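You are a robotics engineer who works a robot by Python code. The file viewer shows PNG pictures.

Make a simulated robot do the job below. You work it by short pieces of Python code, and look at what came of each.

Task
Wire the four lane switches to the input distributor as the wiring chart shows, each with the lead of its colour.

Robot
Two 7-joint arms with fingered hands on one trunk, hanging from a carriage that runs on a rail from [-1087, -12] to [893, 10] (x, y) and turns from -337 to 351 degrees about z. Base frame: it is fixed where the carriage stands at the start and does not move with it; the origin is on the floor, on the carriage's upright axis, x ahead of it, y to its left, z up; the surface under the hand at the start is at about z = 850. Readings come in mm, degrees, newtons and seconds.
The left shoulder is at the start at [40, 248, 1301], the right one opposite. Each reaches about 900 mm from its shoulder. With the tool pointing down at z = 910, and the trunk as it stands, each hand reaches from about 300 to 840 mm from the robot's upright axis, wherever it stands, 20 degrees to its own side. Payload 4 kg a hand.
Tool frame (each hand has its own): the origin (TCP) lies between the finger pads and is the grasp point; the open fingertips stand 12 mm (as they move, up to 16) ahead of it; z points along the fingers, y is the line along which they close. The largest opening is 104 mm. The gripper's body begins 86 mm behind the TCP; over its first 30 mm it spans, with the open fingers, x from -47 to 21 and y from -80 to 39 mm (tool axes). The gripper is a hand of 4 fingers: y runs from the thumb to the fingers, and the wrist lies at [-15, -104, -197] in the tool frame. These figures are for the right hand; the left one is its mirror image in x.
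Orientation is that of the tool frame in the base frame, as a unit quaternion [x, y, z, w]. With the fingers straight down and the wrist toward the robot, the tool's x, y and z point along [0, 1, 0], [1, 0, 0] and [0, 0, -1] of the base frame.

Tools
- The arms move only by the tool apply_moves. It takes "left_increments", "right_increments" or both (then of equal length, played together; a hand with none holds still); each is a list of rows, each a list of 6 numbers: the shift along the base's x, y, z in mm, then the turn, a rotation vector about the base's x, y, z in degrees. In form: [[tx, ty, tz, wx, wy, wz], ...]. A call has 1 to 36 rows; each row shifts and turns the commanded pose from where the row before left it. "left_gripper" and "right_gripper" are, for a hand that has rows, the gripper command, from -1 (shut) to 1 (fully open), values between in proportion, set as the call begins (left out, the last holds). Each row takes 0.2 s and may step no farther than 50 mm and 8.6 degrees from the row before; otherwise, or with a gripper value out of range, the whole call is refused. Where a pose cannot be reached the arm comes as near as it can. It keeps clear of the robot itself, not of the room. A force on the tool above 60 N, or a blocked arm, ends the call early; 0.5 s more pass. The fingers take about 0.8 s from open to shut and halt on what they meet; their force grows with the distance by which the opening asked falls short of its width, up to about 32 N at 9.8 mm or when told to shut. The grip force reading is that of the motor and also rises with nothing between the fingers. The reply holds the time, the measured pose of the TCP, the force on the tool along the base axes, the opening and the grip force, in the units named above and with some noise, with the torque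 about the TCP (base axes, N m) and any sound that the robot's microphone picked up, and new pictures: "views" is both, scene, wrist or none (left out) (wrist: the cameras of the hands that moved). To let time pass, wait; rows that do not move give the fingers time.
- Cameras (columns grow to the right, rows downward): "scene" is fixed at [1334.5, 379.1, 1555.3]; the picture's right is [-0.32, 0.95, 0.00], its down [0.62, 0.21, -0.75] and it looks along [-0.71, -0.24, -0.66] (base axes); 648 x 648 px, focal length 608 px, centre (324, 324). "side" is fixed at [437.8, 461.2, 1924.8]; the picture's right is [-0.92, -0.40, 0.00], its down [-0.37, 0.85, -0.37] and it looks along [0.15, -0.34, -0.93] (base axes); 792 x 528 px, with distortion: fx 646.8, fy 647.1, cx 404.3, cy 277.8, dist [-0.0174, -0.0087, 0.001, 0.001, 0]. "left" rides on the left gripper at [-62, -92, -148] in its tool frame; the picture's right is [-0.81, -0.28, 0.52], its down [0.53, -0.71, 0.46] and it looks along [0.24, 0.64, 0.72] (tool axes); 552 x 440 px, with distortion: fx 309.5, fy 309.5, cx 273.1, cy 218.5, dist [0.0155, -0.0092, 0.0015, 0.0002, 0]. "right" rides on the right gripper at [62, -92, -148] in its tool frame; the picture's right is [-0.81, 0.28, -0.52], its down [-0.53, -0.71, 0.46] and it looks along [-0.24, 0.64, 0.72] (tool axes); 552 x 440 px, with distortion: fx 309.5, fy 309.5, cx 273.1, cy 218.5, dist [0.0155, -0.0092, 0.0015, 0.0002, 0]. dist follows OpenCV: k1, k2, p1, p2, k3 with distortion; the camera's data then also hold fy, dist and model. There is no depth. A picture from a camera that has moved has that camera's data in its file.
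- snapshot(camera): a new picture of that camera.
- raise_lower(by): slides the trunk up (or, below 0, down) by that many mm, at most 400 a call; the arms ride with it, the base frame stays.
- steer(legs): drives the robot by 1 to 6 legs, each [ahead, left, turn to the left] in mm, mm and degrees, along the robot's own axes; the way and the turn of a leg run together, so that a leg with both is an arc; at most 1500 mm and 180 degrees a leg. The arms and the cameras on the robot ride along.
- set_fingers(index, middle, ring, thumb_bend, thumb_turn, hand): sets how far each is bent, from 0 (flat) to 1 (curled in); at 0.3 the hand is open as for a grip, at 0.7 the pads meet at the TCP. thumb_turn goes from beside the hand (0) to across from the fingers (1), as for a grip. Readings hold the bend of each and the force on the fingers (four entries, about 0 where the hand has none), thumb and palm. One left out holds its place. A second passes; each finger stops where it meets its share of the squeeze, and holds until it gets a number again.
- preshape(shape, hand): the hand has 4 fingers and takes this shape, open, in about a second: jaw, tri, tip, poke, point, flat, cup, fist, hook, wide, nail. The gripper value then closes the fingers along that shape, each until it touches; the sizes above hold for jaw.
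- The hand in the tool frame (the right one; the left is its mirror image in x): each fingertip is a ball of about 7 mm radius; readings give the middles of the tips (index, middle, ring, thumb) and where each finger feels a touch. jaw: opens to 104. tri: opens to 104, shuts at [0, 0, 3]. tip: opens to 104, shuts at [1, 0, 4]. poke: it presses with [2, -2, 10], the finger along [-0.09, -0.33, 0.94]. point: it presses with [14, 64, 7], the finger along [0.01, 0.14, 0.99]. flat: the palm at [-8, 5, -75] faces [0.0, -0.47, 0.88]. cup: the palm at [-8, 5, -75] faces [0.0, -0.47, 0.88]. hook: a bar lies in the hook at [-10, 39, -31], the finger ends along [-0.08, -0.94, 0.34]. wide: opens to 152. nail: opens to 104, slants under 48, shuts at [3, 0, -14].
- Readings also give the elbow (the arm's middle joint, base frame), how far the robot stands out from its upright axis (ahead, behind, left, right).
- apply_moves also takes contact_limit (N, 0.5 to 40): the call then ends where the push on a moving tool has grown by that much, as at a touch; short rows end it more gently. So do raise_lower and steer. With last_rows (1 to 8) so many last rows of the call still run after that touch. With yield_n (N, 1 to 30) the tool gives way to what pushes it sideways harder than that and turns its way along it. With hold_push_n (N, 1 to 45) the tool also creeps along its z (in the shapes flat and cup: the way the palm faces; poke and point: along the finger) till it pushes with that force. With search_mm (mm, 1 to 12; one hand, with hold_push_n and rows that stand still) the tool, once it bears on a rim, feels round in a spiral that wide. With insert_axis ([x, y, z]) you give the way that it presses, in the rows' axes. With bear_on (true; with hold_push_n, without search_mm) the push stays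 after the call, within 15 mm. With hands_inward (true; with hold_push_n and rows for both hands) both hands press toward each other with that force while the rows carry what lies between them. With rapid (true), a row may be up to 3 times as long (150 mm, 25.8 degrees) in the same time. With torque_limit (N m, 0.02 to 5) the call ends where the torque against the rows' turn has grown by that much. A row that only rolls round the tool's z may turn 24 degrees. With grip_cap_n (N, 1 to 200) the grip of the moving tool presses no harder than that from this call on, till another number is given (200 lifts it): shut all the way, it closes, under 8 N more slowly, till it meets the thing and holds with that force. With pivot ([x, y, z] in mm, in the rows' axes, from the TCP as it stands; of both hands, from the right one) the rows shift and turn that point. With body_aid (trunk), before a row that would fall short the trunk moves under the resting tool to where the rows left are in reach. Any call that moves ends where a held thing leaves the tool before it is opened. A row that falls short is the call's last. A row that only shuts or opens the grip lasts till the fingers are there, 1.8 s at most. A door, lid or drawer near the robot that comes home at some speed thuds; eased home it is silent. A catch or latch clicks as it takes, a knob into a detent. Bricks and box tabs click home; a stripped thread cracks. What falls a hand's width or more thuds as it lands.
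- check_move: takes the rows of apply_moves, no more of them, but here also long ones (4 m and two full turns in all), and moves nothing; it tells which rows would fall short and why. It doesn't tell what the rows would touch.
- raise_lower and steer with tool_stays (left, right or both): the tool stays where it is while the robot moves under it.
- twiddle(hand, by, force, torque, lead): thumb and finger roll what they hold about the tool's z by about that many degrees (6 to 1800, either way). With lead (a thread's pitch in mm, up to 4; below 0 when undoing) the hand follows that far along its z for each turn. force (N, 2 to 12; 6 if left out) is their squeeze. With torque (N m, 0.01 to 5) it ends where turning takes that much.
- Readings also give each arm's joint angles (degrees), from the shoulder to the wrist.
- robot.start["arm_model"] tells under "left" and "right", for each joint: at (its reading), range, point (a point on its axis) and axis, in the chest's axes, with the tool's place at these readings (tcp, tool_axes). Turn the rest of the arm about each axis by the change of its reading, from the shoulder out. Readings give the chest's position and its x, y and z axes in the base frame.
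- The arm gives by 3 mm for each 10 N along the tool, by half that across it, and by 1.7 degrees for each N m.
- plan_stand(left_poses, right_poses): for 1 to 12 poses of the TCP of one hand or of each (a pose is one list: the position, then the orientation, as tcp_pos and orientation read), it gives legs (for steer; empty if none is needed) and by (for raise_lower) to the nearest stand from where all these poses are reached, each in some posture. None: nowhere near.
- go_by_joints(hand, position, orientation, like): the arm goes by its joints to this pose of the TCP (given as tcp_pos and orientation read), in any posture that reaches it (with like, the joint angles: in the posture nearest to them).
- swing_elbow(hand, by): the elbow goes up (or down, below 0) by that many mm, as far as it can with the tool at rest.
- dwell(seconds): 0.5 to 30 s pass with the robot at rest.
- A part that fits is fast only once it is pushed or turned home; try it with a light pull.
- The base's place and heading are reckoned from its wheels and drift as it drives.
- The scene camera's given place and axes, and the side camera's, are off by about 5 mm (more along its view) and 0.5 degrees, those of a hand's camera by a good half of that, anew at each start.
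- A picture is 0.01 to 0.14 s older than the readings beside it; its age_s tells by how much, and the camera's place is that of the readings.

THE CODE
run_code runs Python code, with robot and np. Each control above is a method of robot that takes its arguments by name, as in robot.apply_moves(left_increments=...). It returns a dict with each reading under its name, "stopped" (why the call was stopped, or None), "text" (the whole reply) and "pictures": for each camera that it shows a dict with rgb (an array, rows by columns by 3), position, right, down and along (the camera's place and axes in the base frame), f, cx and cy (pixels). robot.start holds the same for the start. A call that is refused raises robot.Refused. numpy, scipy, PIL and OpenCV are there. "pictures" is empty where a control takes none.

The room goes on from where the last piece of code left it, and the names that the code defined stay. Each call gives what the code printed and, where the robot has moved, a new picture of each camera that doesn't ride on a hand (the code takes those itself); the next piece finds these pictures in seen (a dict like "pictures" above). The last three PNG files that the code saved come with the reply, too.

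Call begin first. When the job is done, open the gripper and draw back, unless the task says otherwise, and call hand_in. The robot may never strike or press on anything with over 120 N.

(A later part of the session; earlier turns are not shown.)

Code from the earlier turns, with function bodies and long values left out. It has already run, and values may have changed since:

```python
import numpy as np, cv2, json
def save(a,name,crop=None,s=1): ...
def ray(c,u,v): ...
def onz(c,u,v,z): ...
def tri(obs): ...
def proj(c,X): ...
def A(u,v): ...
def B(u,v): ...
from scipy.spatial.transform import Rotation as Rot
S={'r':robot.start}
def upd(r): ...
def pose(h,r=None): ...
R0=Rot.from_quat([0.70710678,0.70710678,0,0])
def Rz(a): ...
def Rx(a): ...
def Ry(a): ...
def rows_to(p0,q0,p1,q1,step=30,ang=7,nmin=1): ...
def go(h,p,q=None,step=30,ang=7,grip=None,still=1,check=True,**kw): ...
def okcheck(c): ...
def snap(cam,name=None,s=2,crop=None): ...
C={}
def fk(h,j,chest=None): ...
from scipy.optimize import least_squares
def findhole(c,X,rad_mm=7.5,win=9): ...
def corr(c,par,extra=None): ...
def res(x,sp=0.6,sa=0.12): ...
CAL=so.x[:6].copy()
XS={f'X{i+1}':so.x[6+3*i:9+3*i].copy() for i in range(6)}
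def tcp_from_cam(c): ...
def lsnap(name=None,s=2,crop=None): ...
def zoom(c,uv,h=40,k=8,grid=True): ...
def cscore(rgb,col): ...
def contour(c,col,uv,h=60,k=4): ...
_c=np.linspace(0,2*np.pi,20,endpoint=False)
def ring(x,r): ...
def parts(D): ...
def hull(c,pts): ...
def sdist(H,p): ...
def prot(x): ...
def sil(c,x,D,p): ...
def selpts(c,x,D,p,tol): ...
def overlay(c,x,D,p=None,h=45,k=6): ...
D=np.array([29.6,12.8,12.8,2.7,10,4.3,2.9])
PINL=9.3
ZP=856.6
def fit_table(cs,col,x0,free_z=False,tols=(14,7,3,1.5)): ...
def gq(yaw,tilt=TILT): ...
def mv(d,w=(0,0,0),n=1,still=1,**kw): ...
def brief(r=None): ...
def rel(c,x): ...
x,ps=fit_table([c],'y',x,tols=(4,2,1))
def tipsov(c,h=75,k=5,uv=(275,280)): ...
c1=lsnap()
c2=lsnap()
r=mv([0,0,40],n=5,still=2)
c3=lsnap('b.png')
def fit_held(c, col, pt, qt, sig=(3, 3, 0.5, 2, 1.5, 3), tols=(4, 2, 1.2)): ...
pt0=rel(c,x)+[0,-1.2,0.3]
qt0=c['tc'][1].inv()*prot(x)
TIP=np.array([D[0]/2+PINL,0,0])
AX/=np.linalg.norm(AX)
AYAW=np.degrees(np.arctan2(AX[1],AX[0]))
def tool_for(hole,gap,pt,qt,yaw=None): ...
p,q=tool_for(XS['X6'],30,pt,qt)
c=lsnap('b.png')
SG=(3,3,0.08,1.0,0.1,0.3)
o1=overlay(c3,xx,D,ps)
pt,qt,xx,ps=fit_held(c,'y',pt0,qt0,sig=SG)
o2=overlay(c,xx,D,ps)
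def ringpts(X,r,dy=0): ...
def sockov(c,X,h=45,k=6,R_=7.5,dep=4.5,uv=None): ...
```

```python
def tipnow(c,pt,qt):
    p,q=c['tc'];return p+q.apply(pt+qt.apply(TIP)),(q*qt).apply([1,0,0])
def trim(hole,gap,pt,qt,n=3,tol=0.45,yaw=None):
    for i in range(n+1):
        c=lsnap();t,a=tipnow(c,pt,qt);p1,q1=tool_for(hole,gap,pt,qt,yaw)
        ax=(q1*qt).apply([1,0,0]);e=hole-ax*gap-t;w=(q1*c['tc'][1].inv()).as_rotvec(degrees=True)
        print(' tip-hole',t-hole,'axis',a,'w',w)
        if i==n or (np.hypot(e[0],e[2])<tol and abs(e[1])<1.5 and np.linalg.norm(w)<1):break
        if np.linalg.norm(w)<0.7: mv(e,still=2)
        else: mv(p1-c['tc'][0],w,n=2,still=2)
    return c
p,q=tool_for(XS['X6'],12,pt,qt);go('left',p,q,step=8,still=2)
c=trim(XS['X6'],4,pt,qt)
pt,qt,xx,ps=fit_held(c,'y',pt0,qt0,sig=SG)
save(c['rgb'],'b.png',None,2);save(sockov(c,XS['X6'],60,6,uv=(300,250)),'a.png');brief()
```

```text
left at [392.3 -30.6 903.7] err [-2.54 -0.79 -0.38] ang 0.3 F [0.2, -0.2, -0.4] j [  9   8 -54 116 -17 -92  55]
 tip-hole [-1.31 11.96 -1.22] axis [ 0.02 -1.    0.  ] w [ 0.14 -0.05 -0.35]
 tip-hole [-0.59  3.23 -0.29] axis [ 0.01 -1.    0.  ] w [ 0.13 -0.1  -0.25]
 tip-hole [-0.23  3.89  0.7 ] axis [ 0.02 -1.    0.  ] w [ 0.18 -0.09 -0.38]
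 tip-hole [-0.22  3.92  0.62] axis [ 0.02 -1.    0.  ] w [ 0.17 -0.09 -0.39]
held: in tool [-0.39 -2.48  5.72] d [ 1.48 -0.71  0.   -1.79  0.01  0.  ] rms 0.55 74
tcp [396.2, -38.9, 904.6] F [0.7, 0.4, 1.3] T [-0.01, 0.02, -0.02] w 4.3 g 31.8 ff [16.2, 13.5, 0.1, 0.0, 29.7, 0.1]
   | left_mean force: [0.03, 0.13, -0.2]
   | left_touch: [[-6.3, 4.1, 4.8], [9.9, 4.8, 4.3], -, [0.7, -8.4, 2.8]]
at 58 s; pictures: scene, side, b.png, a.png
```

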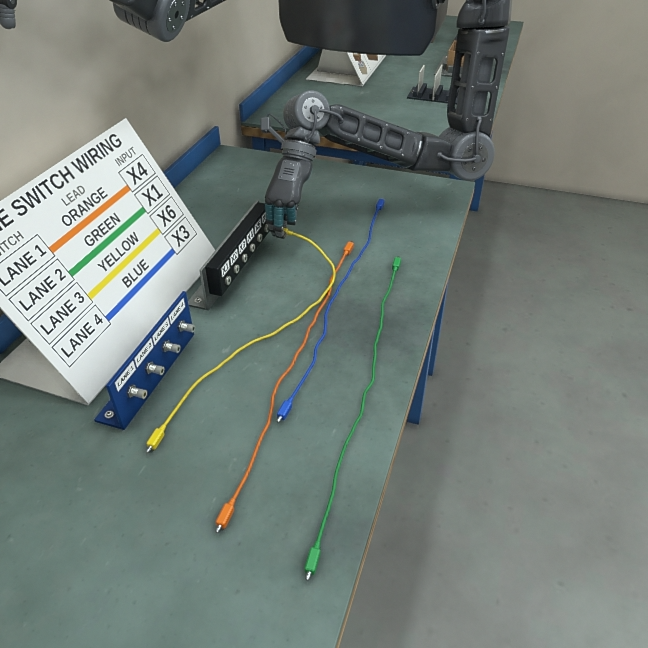

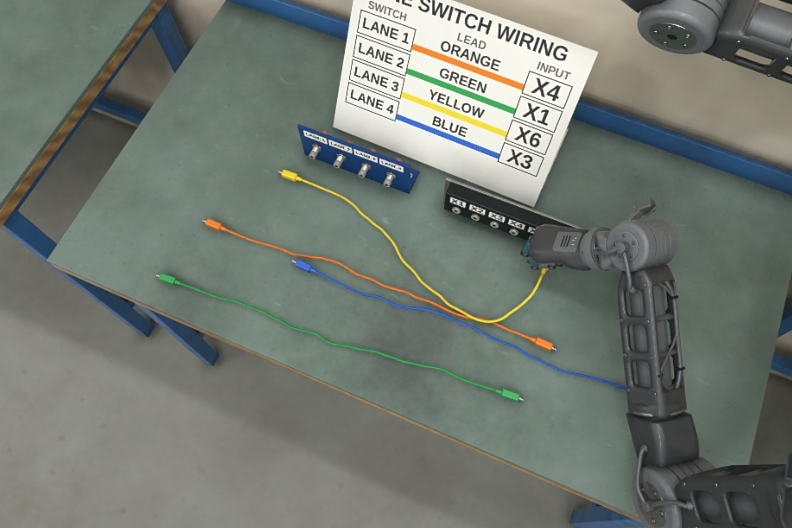

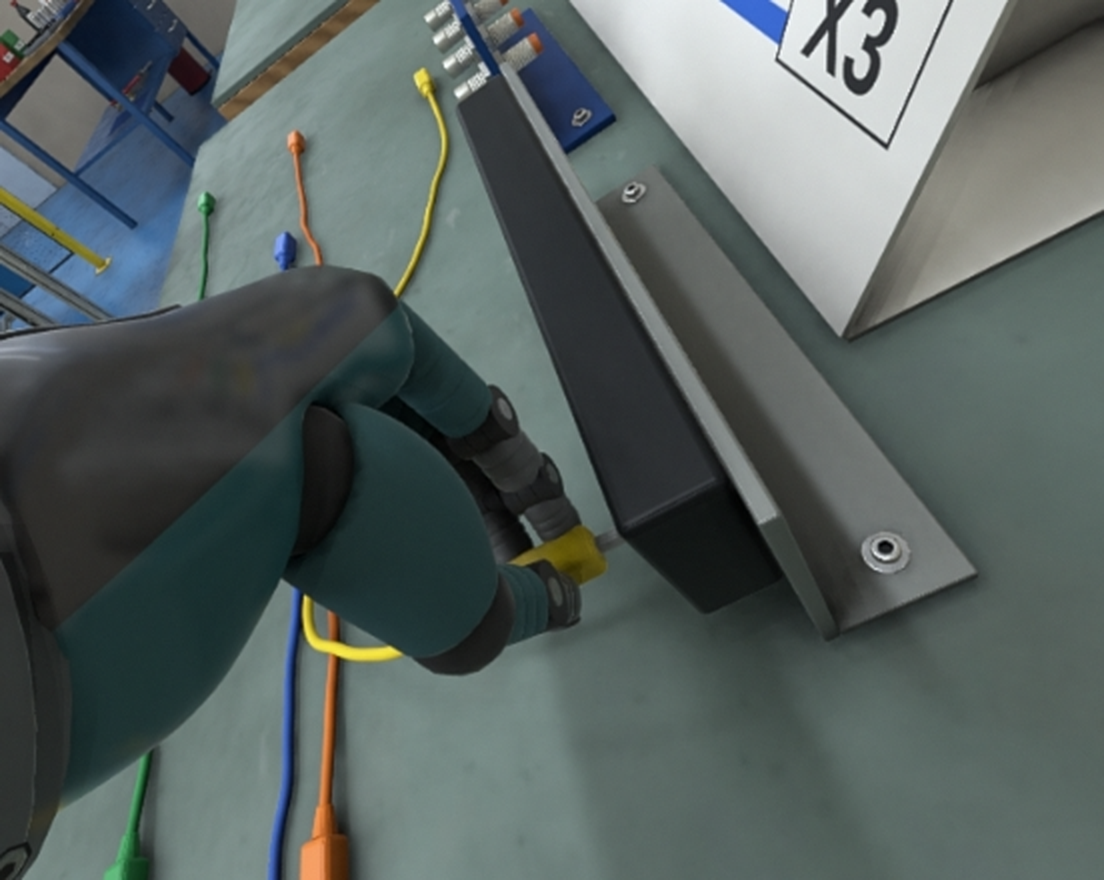

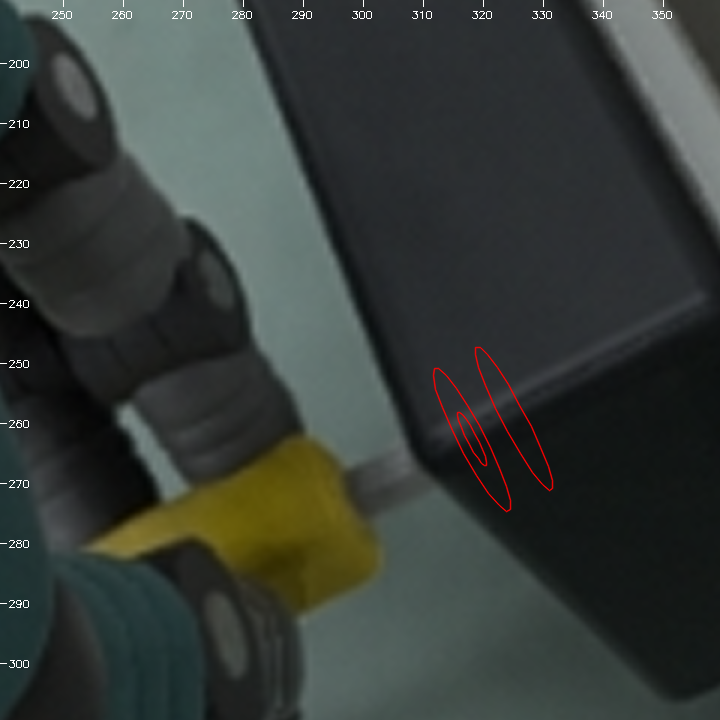

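```python
def depth(hole,show=True):
    c=lsnap();t,a=tipnow(c,pt,qt)
    if show:print('  tip-hole',t-hole)
    return c,t-hole
r=mv(AX*15,n=15,still=0,contact_limit=3);brief();c,e=depth(XS['X6'])
r=upd(robot.dwell(seconds=0.6));brief()
save(zoom(c,(290,255),60,6)[0],'a.png')
```

```text
STOPPED: stopped in row 6 (left hand): the force on the tool changed by as much as was asked; the commanded pose now lies on the row's line, as far along as the tool got
tcp [396.1, -40.7, 903.9] F [1.0, 0.3, -0.1] T [0.01, 0.01, 0.0] w 4.4 g 32.5 ff [17.4, 15.3, 0.0, 0.1, 32.3, 0.0]
   | left_touch: [[-8.2, 2.5, 4.1], [10.7, 4.6, 3.2], -, [1.8, -8.8, 1.9]]
   | stopped in row 6 (left hand): the force on the tool changed by as much as was asked; the commanded pose now lies on the row's line, as far along as the tool got
  tip-hole [ 1.17  0.35 -0.63]
tcp [396.0, -40.4, 903.7] F [0.2, 0.4, 0.5] T [0.0, 0.01, -0.03] w 4.1 g 32.2 ff [17.3, 15.1, 0.1, 0.0, 32.1, 0.1]
   | left_mean force: [0.51, 0.15, 0.44]
   | left_touch: [[-7.7, 2.6, 4.6], [10.6, 5.2, 4.1], -, [1.3, -9.6, 3.0]]
at 61 s; pictures: scene, side, a.png
```

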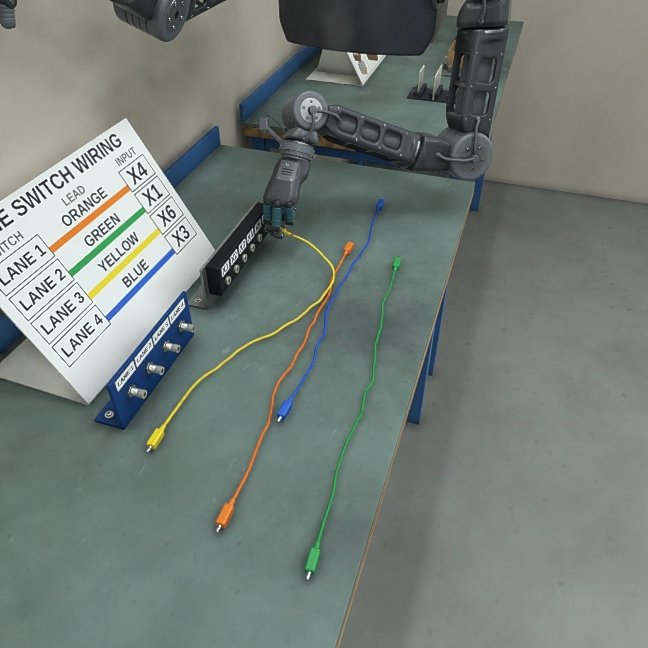

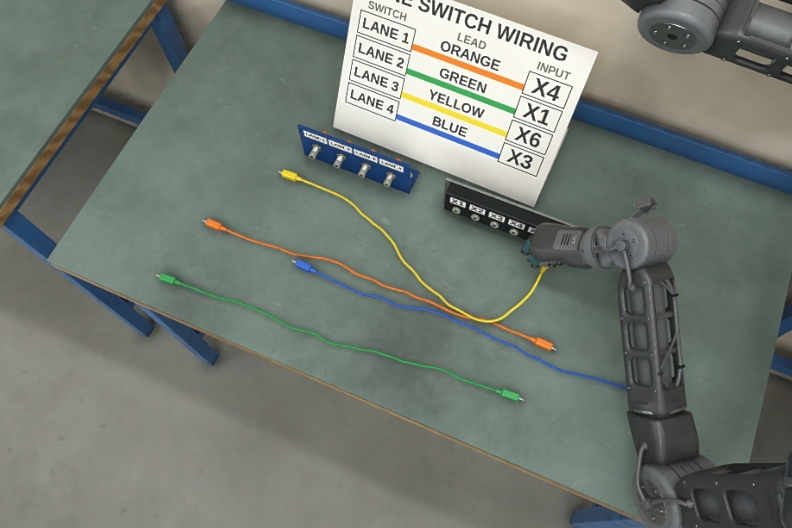

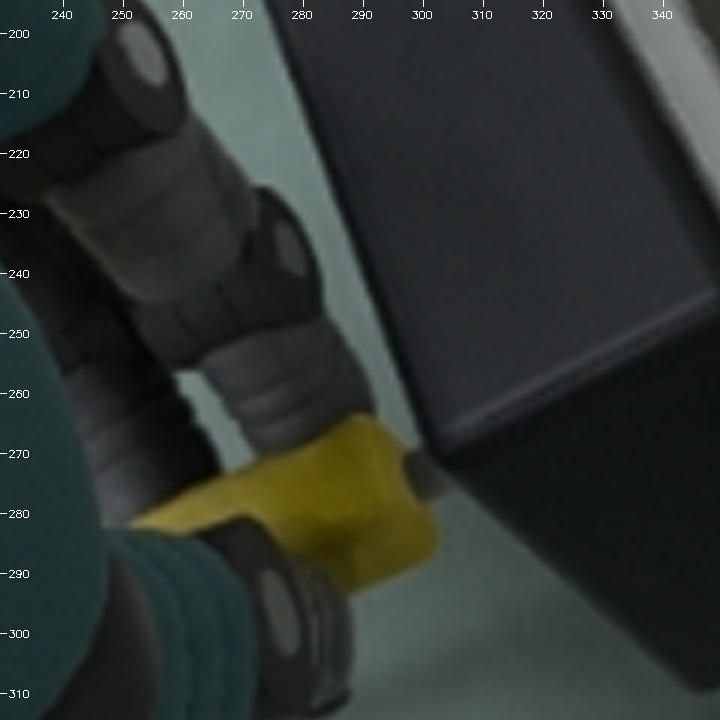

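```python
pt,qt,xx,ps=fit_held(c,'y',pt0,qt0,sig=SG);c,e=depth(XS['X6'])
mv([-e[0],0.5,-e[2]],still=2);c,e=depth(XS['X6'])
r=upd(robot.apply_moves(left_increments=[[0.]*6]*5,hold_push_n=12,search_mm=3,insert_axis=list(map(float,AX))));brief()
c,e=depth(XS['X6'])
save(zoom(c,(290,255),60,6)[0],'a.png')
```

```text
held: in tool [ 0.51 -2.6   5.72] d [ 2.38 -0.83  0.   -5.2   0.01  0.  ] rms 0.81 76
  tip-hole [-0.54  1.57 -0.92]
  tip-hole [-1.28  1.08 -0.58]
STOPPED: stopped in row 5 (left hand): it sank and bears again, or is held from two sides; the commanded pose is now the measured one
tcp [398.3, -48.6, 906.9] F [-0.5, 4.7, 0.9] T [0.0, 0.0, -0.01] w 4.0 g 32.4 ff [16.9, 14.4, 0.0, 0.1, 31.9, 0.0]
   | left_mean force: [-0.62, 6.3, 1.11]
   | left_touch: [[-8.3, 2.8, 4.3], [10.7, 3.9, 4.6], -, [0.8, -9.4, 2.9]]
   | the left tool went since the first touch: [0.3, -5.3, 1.3]
   | stopped in row 5 (left hand): it sank and bears again, or is held from two sides; the commanded pose is now the measured one
  tip-hole [-2.02 -3.87  1.3 ]
at 77 s; pictures: scene, side, a.png
```

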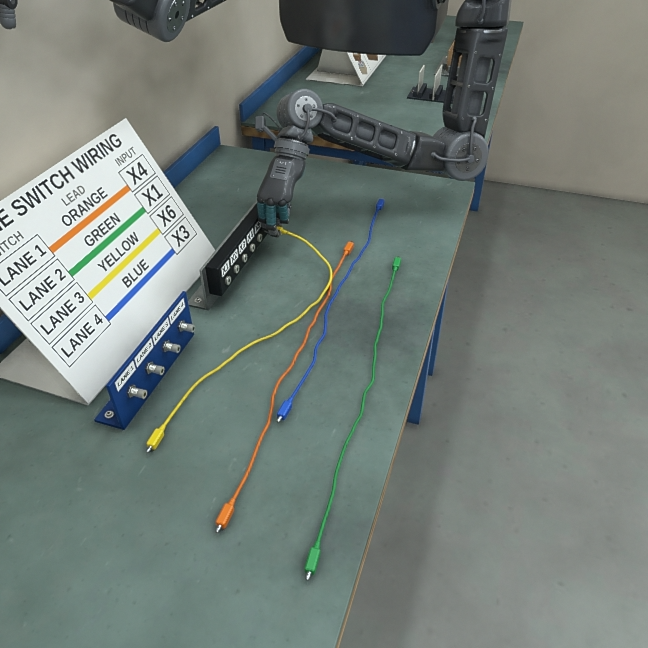

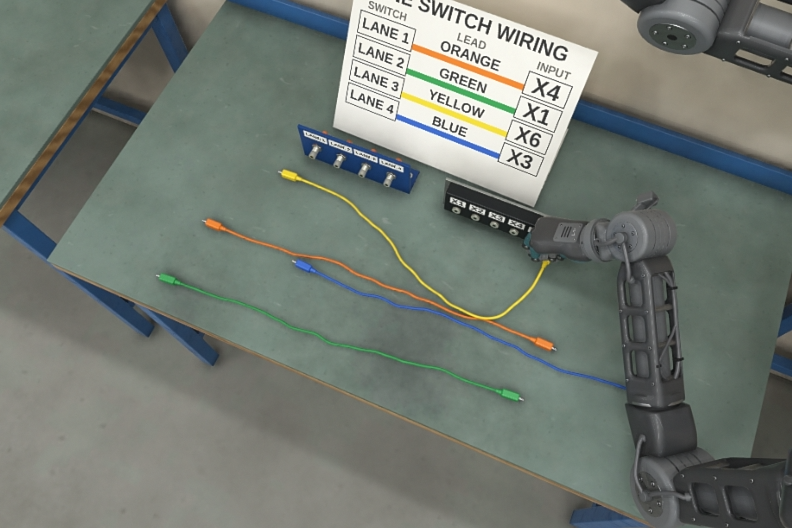

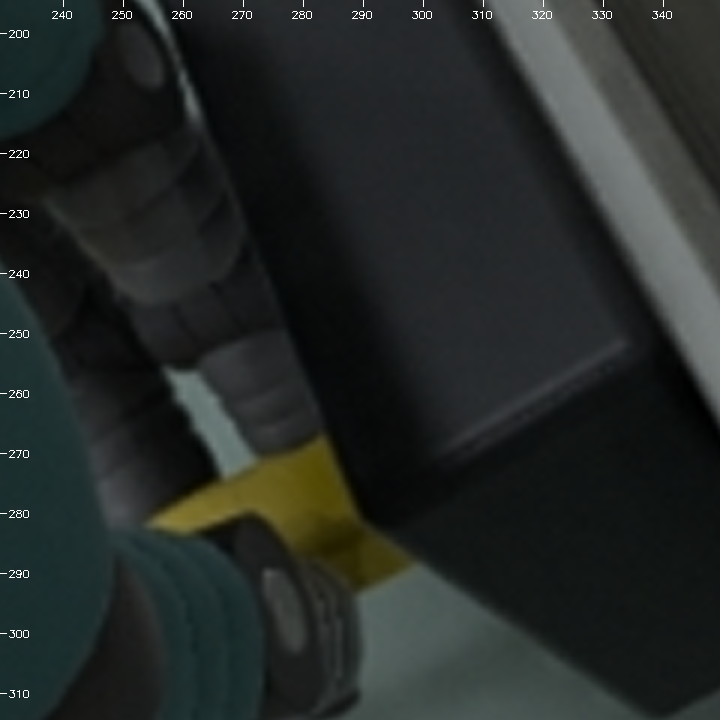

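```python
s1=snap('scene');s2=snap('side')
a=zoom(s1,(277,228),30,10)[0];b=zoom(s2,(548,252),30,10)[0]
save(np.hstack([a,b]),'a.png')
r=upd(robot.dwell(seconds=1));print(r['text'])
```

```text
clock: 78.1
left_tcp_pos: [398.3, -48.7, 906.9]
left_orientation: [0.71, 0.705, -0.012, 0.003]
left_force: [-1.0, 5.5, 0.4]
left_mean force: [-0.47, 5.27, 0.71]
left_torque: [-0.01, 0.03, -0.03]
left_width: 4.0
left_grasp_force: 32.0
left_shape: tri
left_bend: [0.7, 0.69, 1.0, 0.64, 1.0]
left_finger forces: [17.0, 14.2, 0.1, 0.0, 32.0, 0.1]
left_fingertips: [[-8.5, 7.2, 3.5], [9.5, 7.4, 4.1], [25.3, -3.4, -66.2], [0.9, -13.3, 1.6]]
left_touch: [[-7.3, 2.9, 3.6], [10.2, 5.0, 4.2], -, [0.8, -9.2, 2.7]]
left_joint angles: [11.0, 5.1, -54.4, 112.9, -16.7, -92.5, 51.9]
left_elbow: [121.6, 252.3, 982.4]
right_tcp_pos: [815.6, -183.7, 1396.7]
right_orientation: [0.69, 0.674, 0.166, 0.204]
right_force: [-0.3, 0.2, -0.2]
right_mean force: [0.38, -0.27, -0.16]
right_torque: [0.02, 0.01, 0.02]
right_width: 103.9
right_grasp_force: 0.1
right_shape: jaw
right_bend: [0.3, 0.3, 0.3, 0.3, 0.97]
right_finger forces: [0.0, 0.1, 0.0, 0.1, 0.1, 0.0]
right_fingertips: [[6.2, 58.1, 3.0], [-12.0, 58.8, 4.0], [-28.0, 58.6, 0.7], [-0.1, -59.6, 2.1]]
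right_joint angles: [82.7, 3.9, -19.0, 55.6, 6.2, -69.9, 13.5]
right_elbow: [364.7, -261.2, 1287.4]
trunk travel left (down, up): [-423.0, 340.0]
robot x, y, heading: [0.4, 2.8, 0.1]
stands out: [878.0, 94.0, 330.0, 326.0]
chest position: [-0.3, 0.4, 1300.2]
chest axes: [[1.0, 0.0, -0.0001], [0.0, 1.0, 0.0008], [0.0001, -0.0008, 1.0]]
at 78 s; pictures: scene, side, a.png
```

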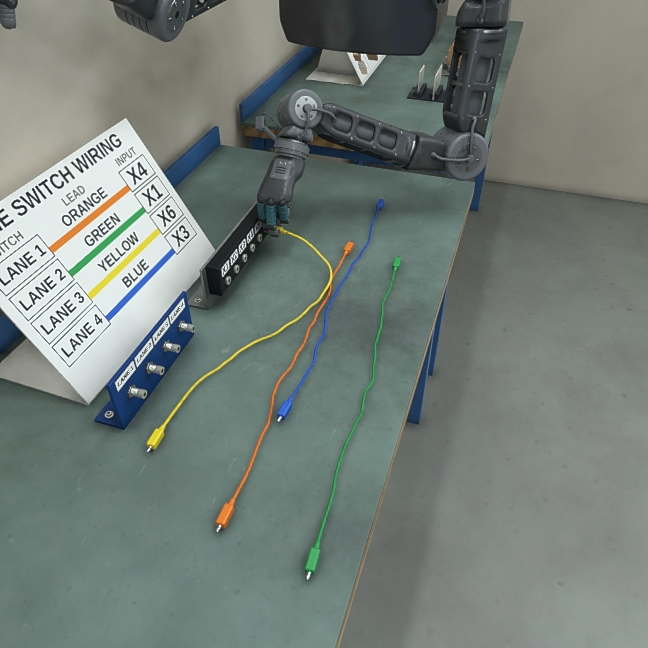

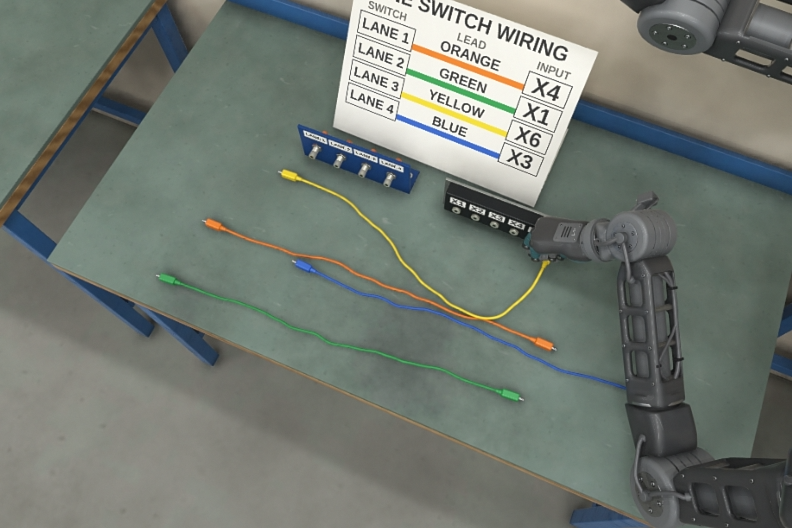

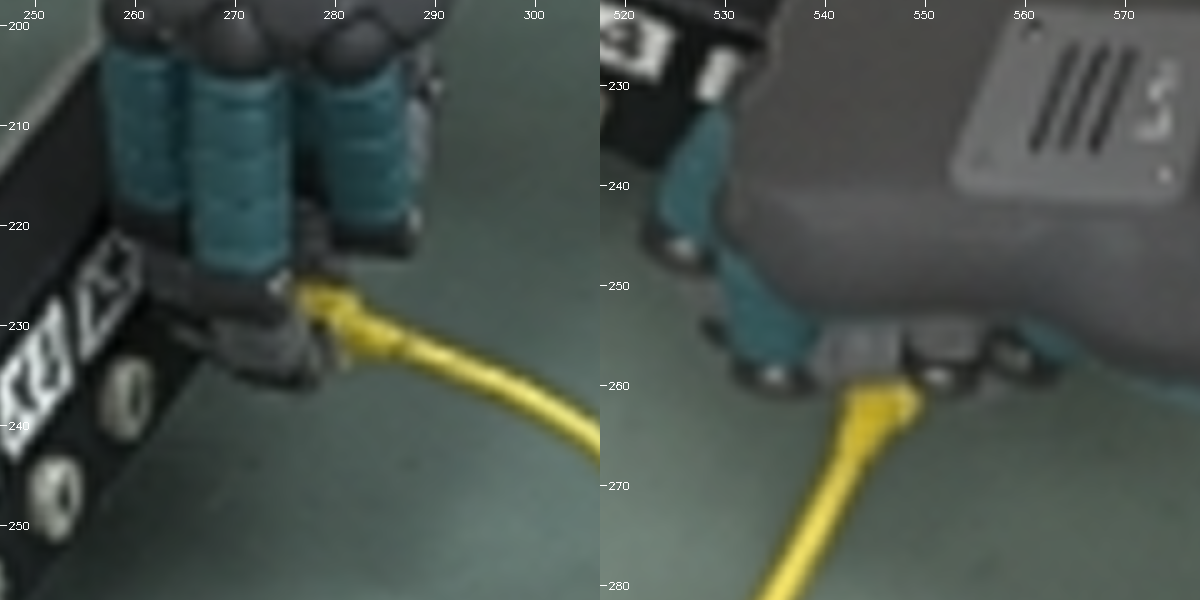

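```python
def pushlog(hole,steps=8,st=0.7,fmax=20):
    for i in range(steps):
        r=mv(AX*st,still=2)
        c,e=depth(hole,False)
        snd=[l for l in r['text'].split('\n') if 'sound' in l or 'click' in l or 'hear' in l]
        print(i,'e',e,'F',r.get('left_mean force'),'T',r['left_torque'],'ff',r['left_finger forces'],snd)
        if r['left_force'][1]>fmax:break
    return c
c=pushlog(XS['X6'],8)
brief()
save(zoom(c,(290,255),60,6)[0],'a.png')
```

```text
0 e [-1.96 -3.76  1.57] F [-0.97, 6.19, -0.8] T [-0.02, 0.04, -0.01] ff [16.9, 14.5, 0.0, 0.0, 32.4, 0.1] []
1 e [ 0.18 -6.41  1.63] F [-1.66, 7.96, 0.66] T [0.01, 0.0, -0.03] ff [16.5, 14.4, 0.0, 0.0, 33.0, 0.0] []
2 e [ 0.33 -6.68  1.41] F [-1.34, 9.78, 1.98] T [0.0, -0.01, -0.03] ff [16.6, 14.5, 0.0, 0.1, 33.3, 0.1] []
3 e [-1.59 -4.07  2.05] F [-1.05, 10.45, 0.64] T [0.06, 0.01, -0.01] ff [16.3, 14.4, 0.1, 0.1, 32.8, 0.0] []
4 e [-1.57 -4.06  2.06] F [-0.69, 10.49, 0.42] T [0.06, 0.02, -0.03] ff [16.3, 14.4, 0.0, 0.1, 32.7, 0.1] []
5 e [-0.8  -5.68  2.03] F [-0.86, 11.04, 1.29] T [0.04, 0.0, -0.05] ff [16.9, 13.9, 0.0, 0.1, 32.5, 0.1] ['heard: snap']
6 e [-0.8  -5.72  2.02] F [-0.41, 10.72, 1.42] T [0.03, 0.02, -0.05] ff [17.1, 14.0, 0.1, 0.1, 32.6, 0.1] []
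7 e [-1.12 -6.15  1.97] F [-0.79, 12.27, 1.84] T [0.03, -0.02, -0.03] ff [17.2, 12.7, 0.0, 0.0, 32.8, 0.1] []
tcp [397.7, -49.1, 905.3] F [-2.3, 12.0, 0.9] T [0.03, -0.02, -0.03] w 3.8 g 31.6 ff [17.2, 12.7, 0.0, 0.0, 32.8, 0.1]
   | left_mean force: [-0.79, 12.27, 1.84]
   | left_touch: [[-7.6, 2.6, 4.0], [8.7, 4.2, 3.0], -, [0.0, -10.1, 2.9]]
at 84 s; pictures: scene, side, a.png
```

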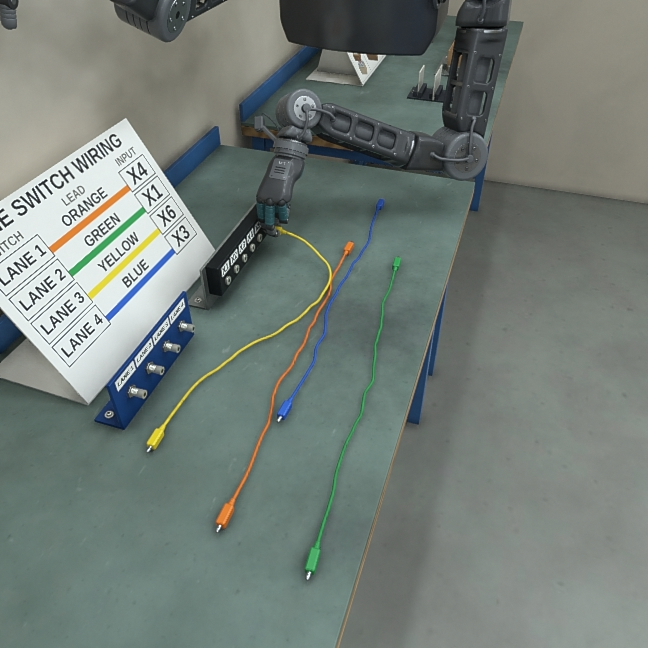

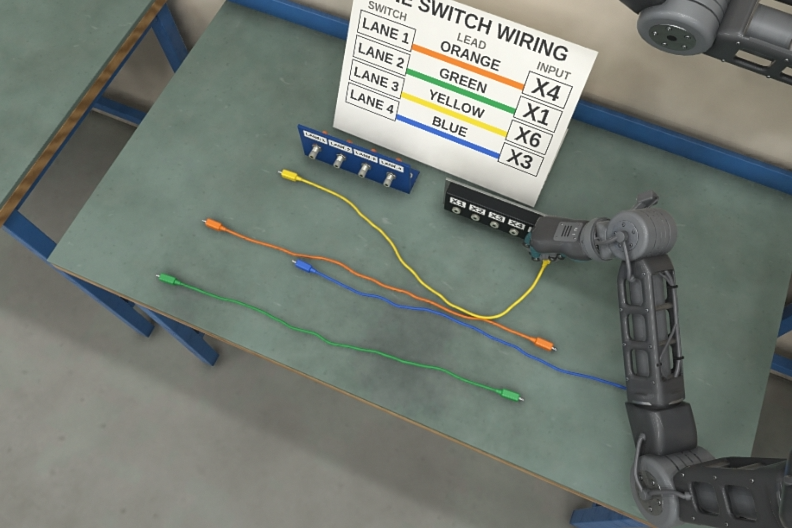

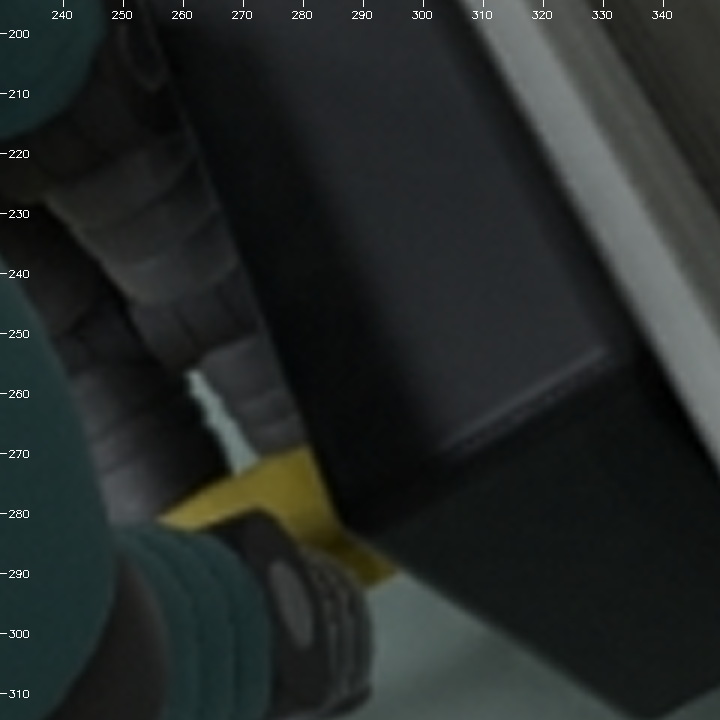

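```python
def relax(target=0.,n=14,st=0.7):
    for i in range(n):
        f=S['r'].get('left_mean force',S['r']['left_force'])
        if f[1]<target+0.5:break
        s=min(2.0,max(0.5,(f[1]-target)*0.25))
        r=mv(-AX*s,still=3)
        print('  back %.1f'%s,r['left_tcp_pos'],r['left_mean force'],[l for l in r['text'].split('\n') if 'heard' in l])
relax(-2.0)
c=lsnap();save(zoom(c,(290,255),60,6)[0],'a.png')
```

```text
back 2.0 [397.8, -50.0, 906.0] [-1.15, 9.24, 0.36] []
  back 2.0 [397.7, -49.8, 905.9] [-1.38, 7.03, 1.35] []
  back 2.0 [397.8, -49.5, 905.9] [-1.78, 5.37, 1.25] []
  back 1.8 [397.2, -49.0, 906.2] [-1.35, 1.75, 0.78] []
  back 0.9 [397.3, -49.3, 906.1] [-2.56, 1.44, 0.42] []
  back 0.9 [397.1, -49.0, 906.6] [-1.4, -1.56, -0.8] []
at 89 s; pictures: scene, side, a.png
```

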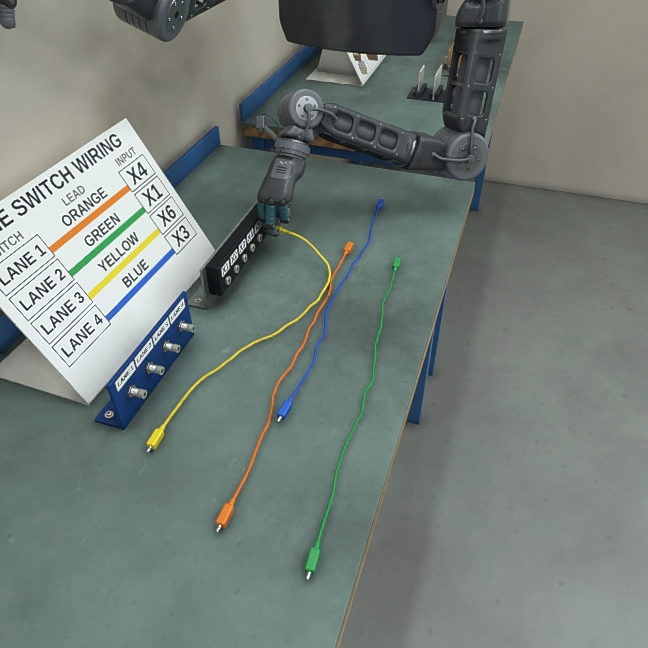

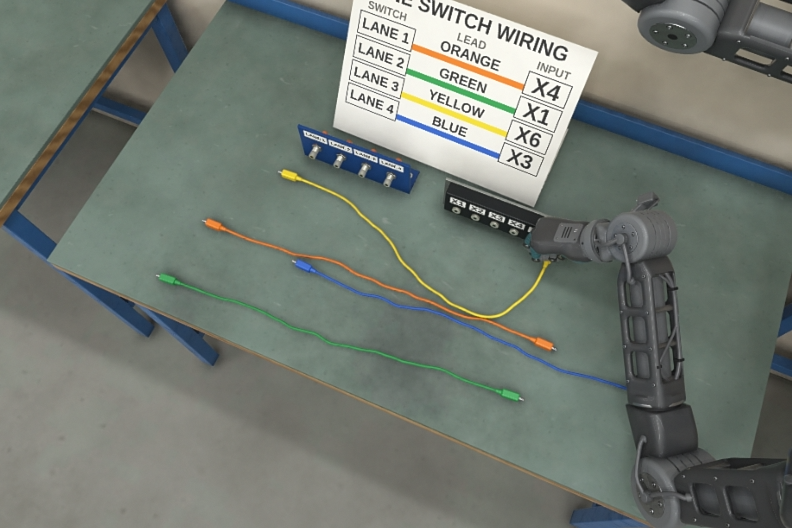

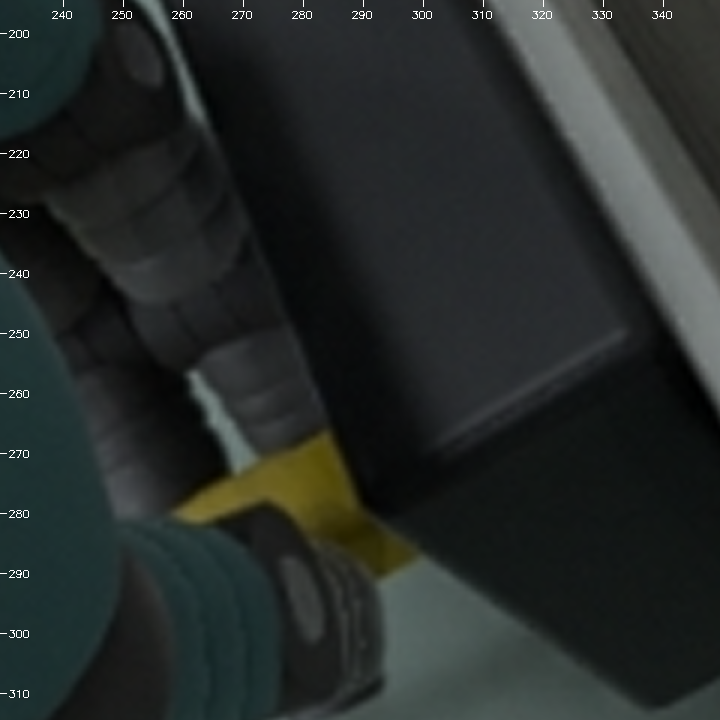

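```python
mv(AX*0.7,still=2);brief()
mv([0,0,0],still=4,left_gripper=-0.5);brief()
mv([0,4,35],n=5);brief()
go('left',[400,10,950],Rx(-25)*R0,still=3)
ca=lsnap('b.png')
go('left',[470,10,950],Rz(-75)*Rx(-10)*R0,still=3)
cb=lsnap('c.png')
x0=np.r_[XS['X6']-AX*(D[0]/2+1),AYAW,0,0]
def fit_free(cs,col,x0,tols=(6,3,1.5)):
    x=np.array(x0,float);cp=[contour(c,col,proj(c,x[:3])[0]) for c in cs]
    for tol in tols:
        ps=[selpts(c,x,D,p,tol) for c,p in zip(cs,cp)]
        s=least_squares(lambda v:np.r_[np.concatenate([sil(c,v,D,p) for c,p in zip(cs,ps) if len(p)]),(v-x0)*np.array([.3,.1,.3,.2,.2,.05])],x,loss='soft_l1',f_scale=.4);x=s.x
    print('fit',x,'rms %.2f'%np.std(s.fun));return x,ps
xf,ps=fit_free([ca,cb],'y',x0);print('front face - ring',xf[:3]+prot(xf).apply([D[0]/2,0,0])-XS['X6'])
save(np.hstack([zoom(c_,proj(c_,x0[:3])[0],45,7)[0] for c_ in(ca,cb)]),'a.png')
```

```text
tcp [397.1, -48.9, 906.6] F [-2.1, -1.1, -0.3] T [-0.01, -0.01, -0.01] w 3.4 g 32.1 ff [17.1, 12.5, 0.0, 0.0, 31.3, 0.1]
   | left_mean force: [-1.33, -1.47, -1.05]
   | left_touch: [[-8.1, 3.3, 3.8], [7.9, 4.2, 3.4], -, [-1.4, -9.0, 3.0]]
tcp [397.4, -47.8, 906.9] F [0.4, -0.2, 0.0] T [0.0, 0.02, -0.03] w 26.0 g 0.0 ff [0.0, 0.0, 0.0, 0.0, 0.0, 0.0]
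   | left_mean force: [-0.37, -0.33, -0.21]
tcp [396.8, -43.5, 942.4] F [1.0, -0.2, 0.1] T [-0.01, 0.01, -0.02] w 26.0 g 0.2 ff [0.0, 0.1, 0.1, 0.1, 0.0, 0.0]
left at [400.1   9.7 950.9] err [ 0.1 -0.3  0.9] ang 0.4 F [-0.3, 0.2, -0.1] j [  0  19 -37 130   5 -75  53]
left at [470.3   8.6 946.3] err [ 0.3 -1.4 -3.7] ang 0.5 F [0.4, 0.0, -0.2] j [ 36  23 -45  96  67 -76 -25]
fit [392.69 -50.69 900.84 -90.96   3.1   -1.52] rms 0.26
front face - ring [-0.32  1.34  1.65]
at 98 s; pictures: scene, side, b.png, c.png, a.png
```

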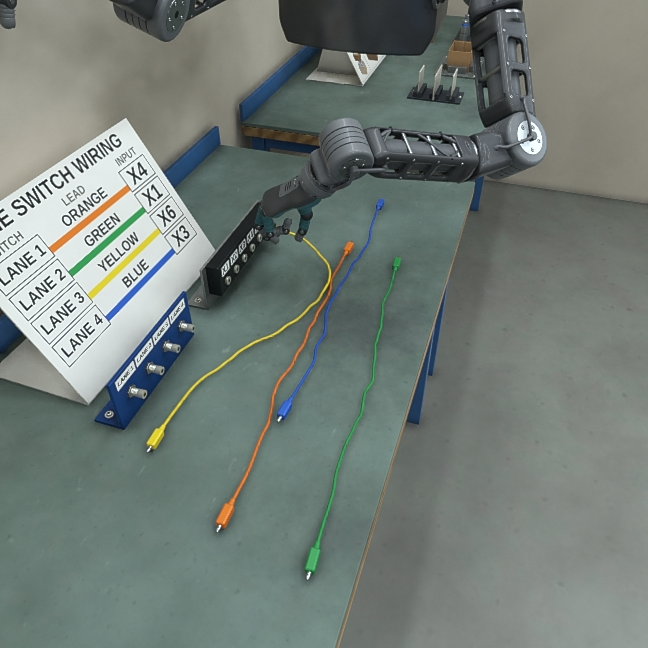

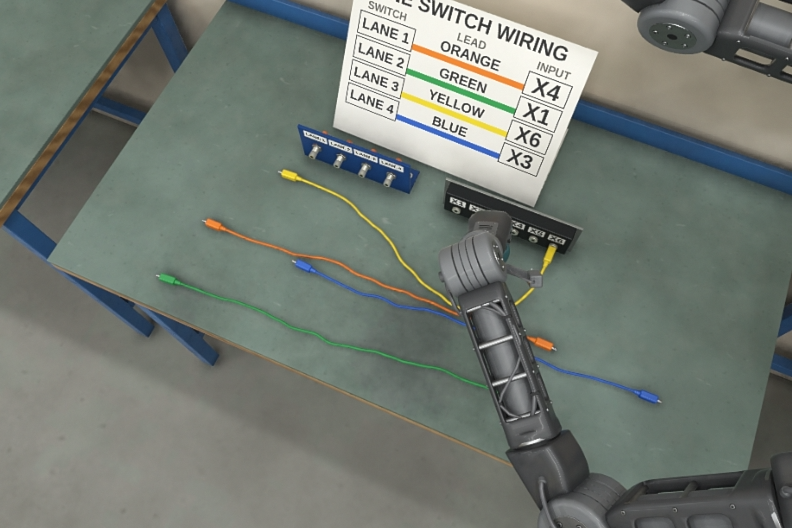

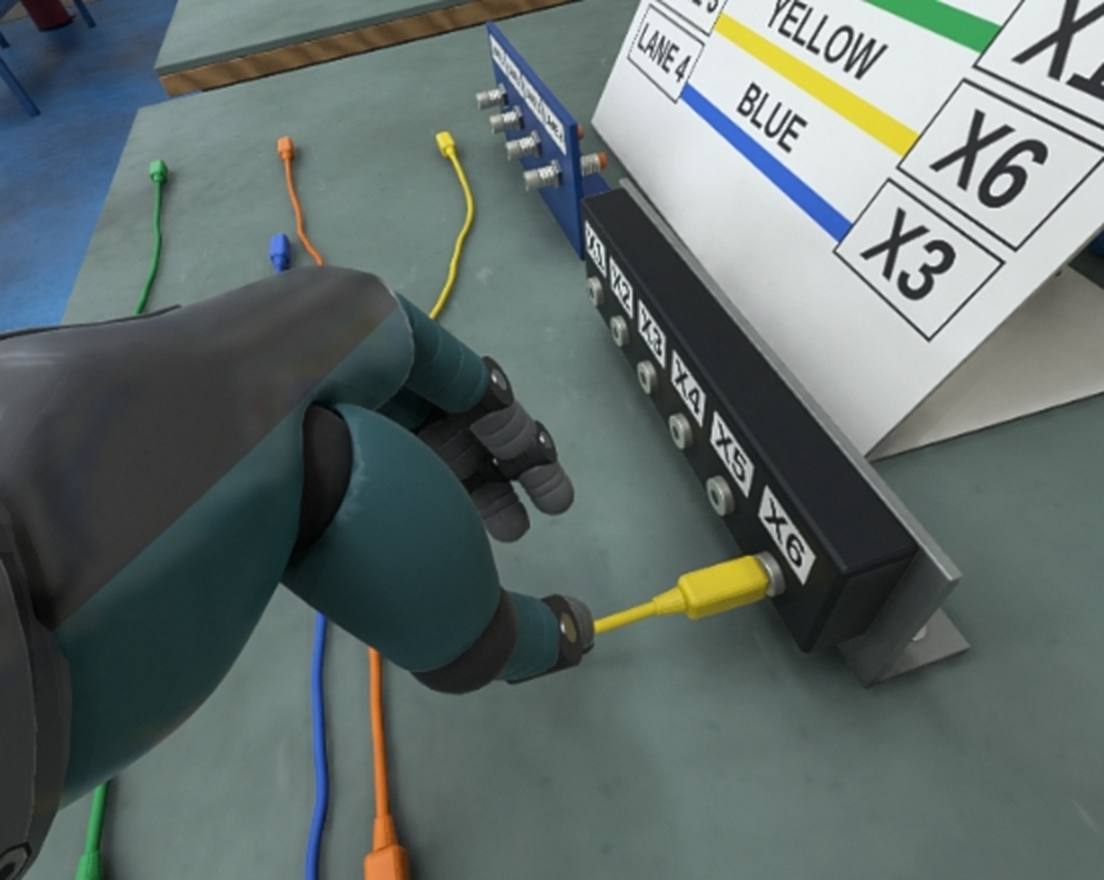

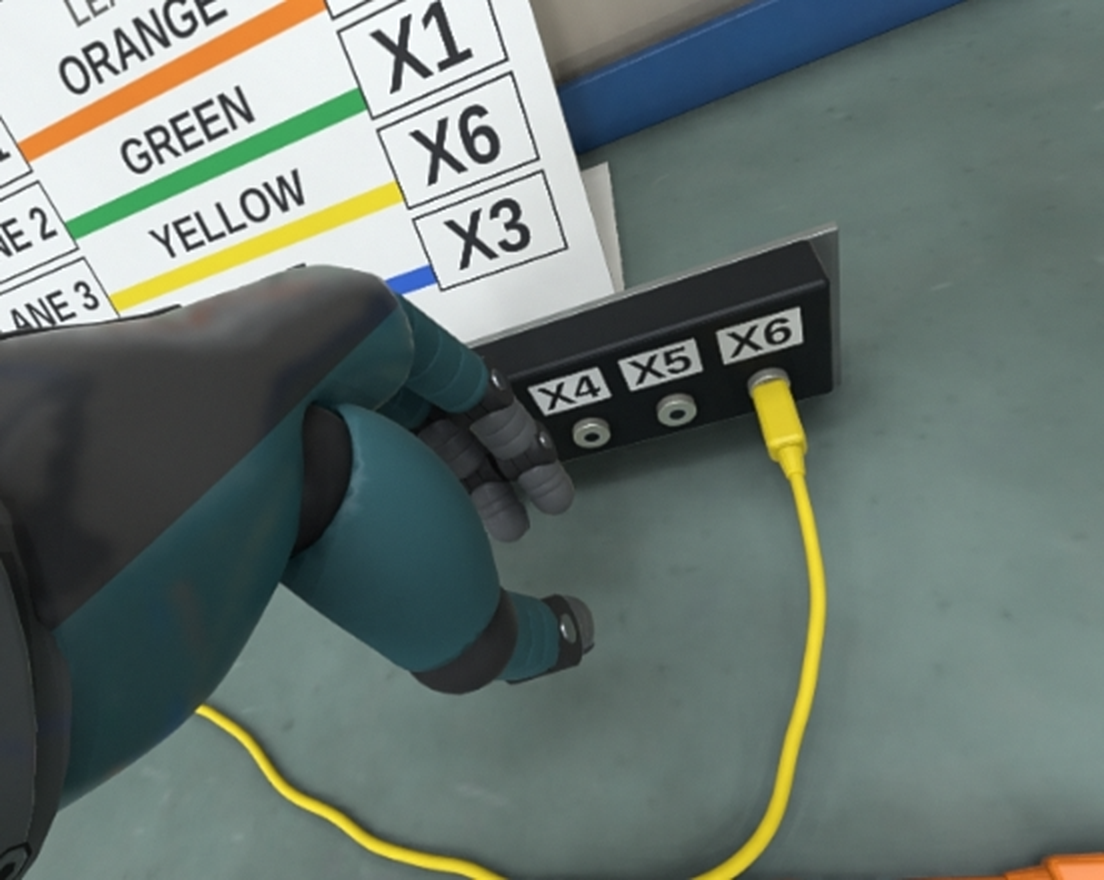

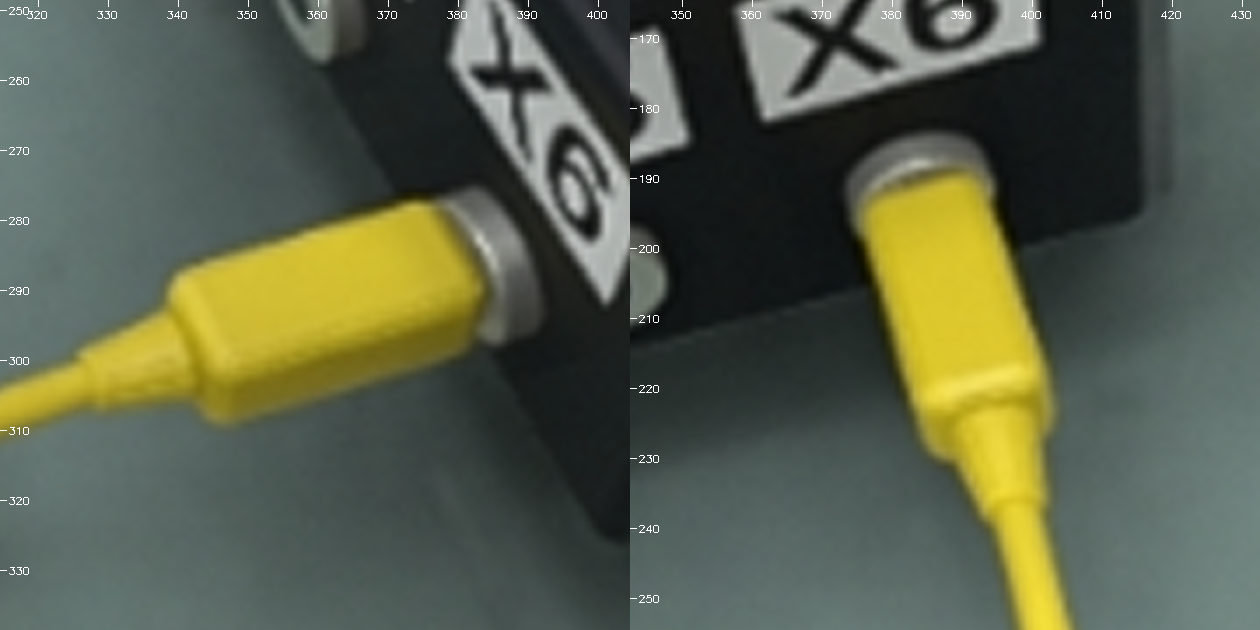

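```python
def hover(col,xg,z=900,grip=-0.45,back=12):
    q=gq(xg[3])
    go('left',np.r_[xg[:2],z]+Rz(xg[3]).apply([-back,0,0]),q,grip=grip,still=3)
    c=lsnap('b.png')
    x,ps=fit_table([c],col,xg);save(overlay(c,x,D,ps[0]),'a.png');return x
go('left',[420,70,960],gq(-170))
xo=hover('o',np.array([346,88.6,ZP,178.6,0,0]),z=905)
```

```text
left at [421.8  70.8 960.4] err [1.8 0.8 0.4] ang 0.5 F [-0.1, -0.3, 0.2] j [ 29  37 -42 114  68 -76 -28]
left at [356.8  88.6 907.4] err [-1.2   0.29  2.4 ] ang 0.4 F [-0.4, -0.5, 0.1] j [ 20  43 -44 118  71 -72 -42]
plug [345.31  86.92 856.6  179.     0.     0.01] rms 0.29 [138]
at 100 s; pictures: scene, side, b.png, a.png
```

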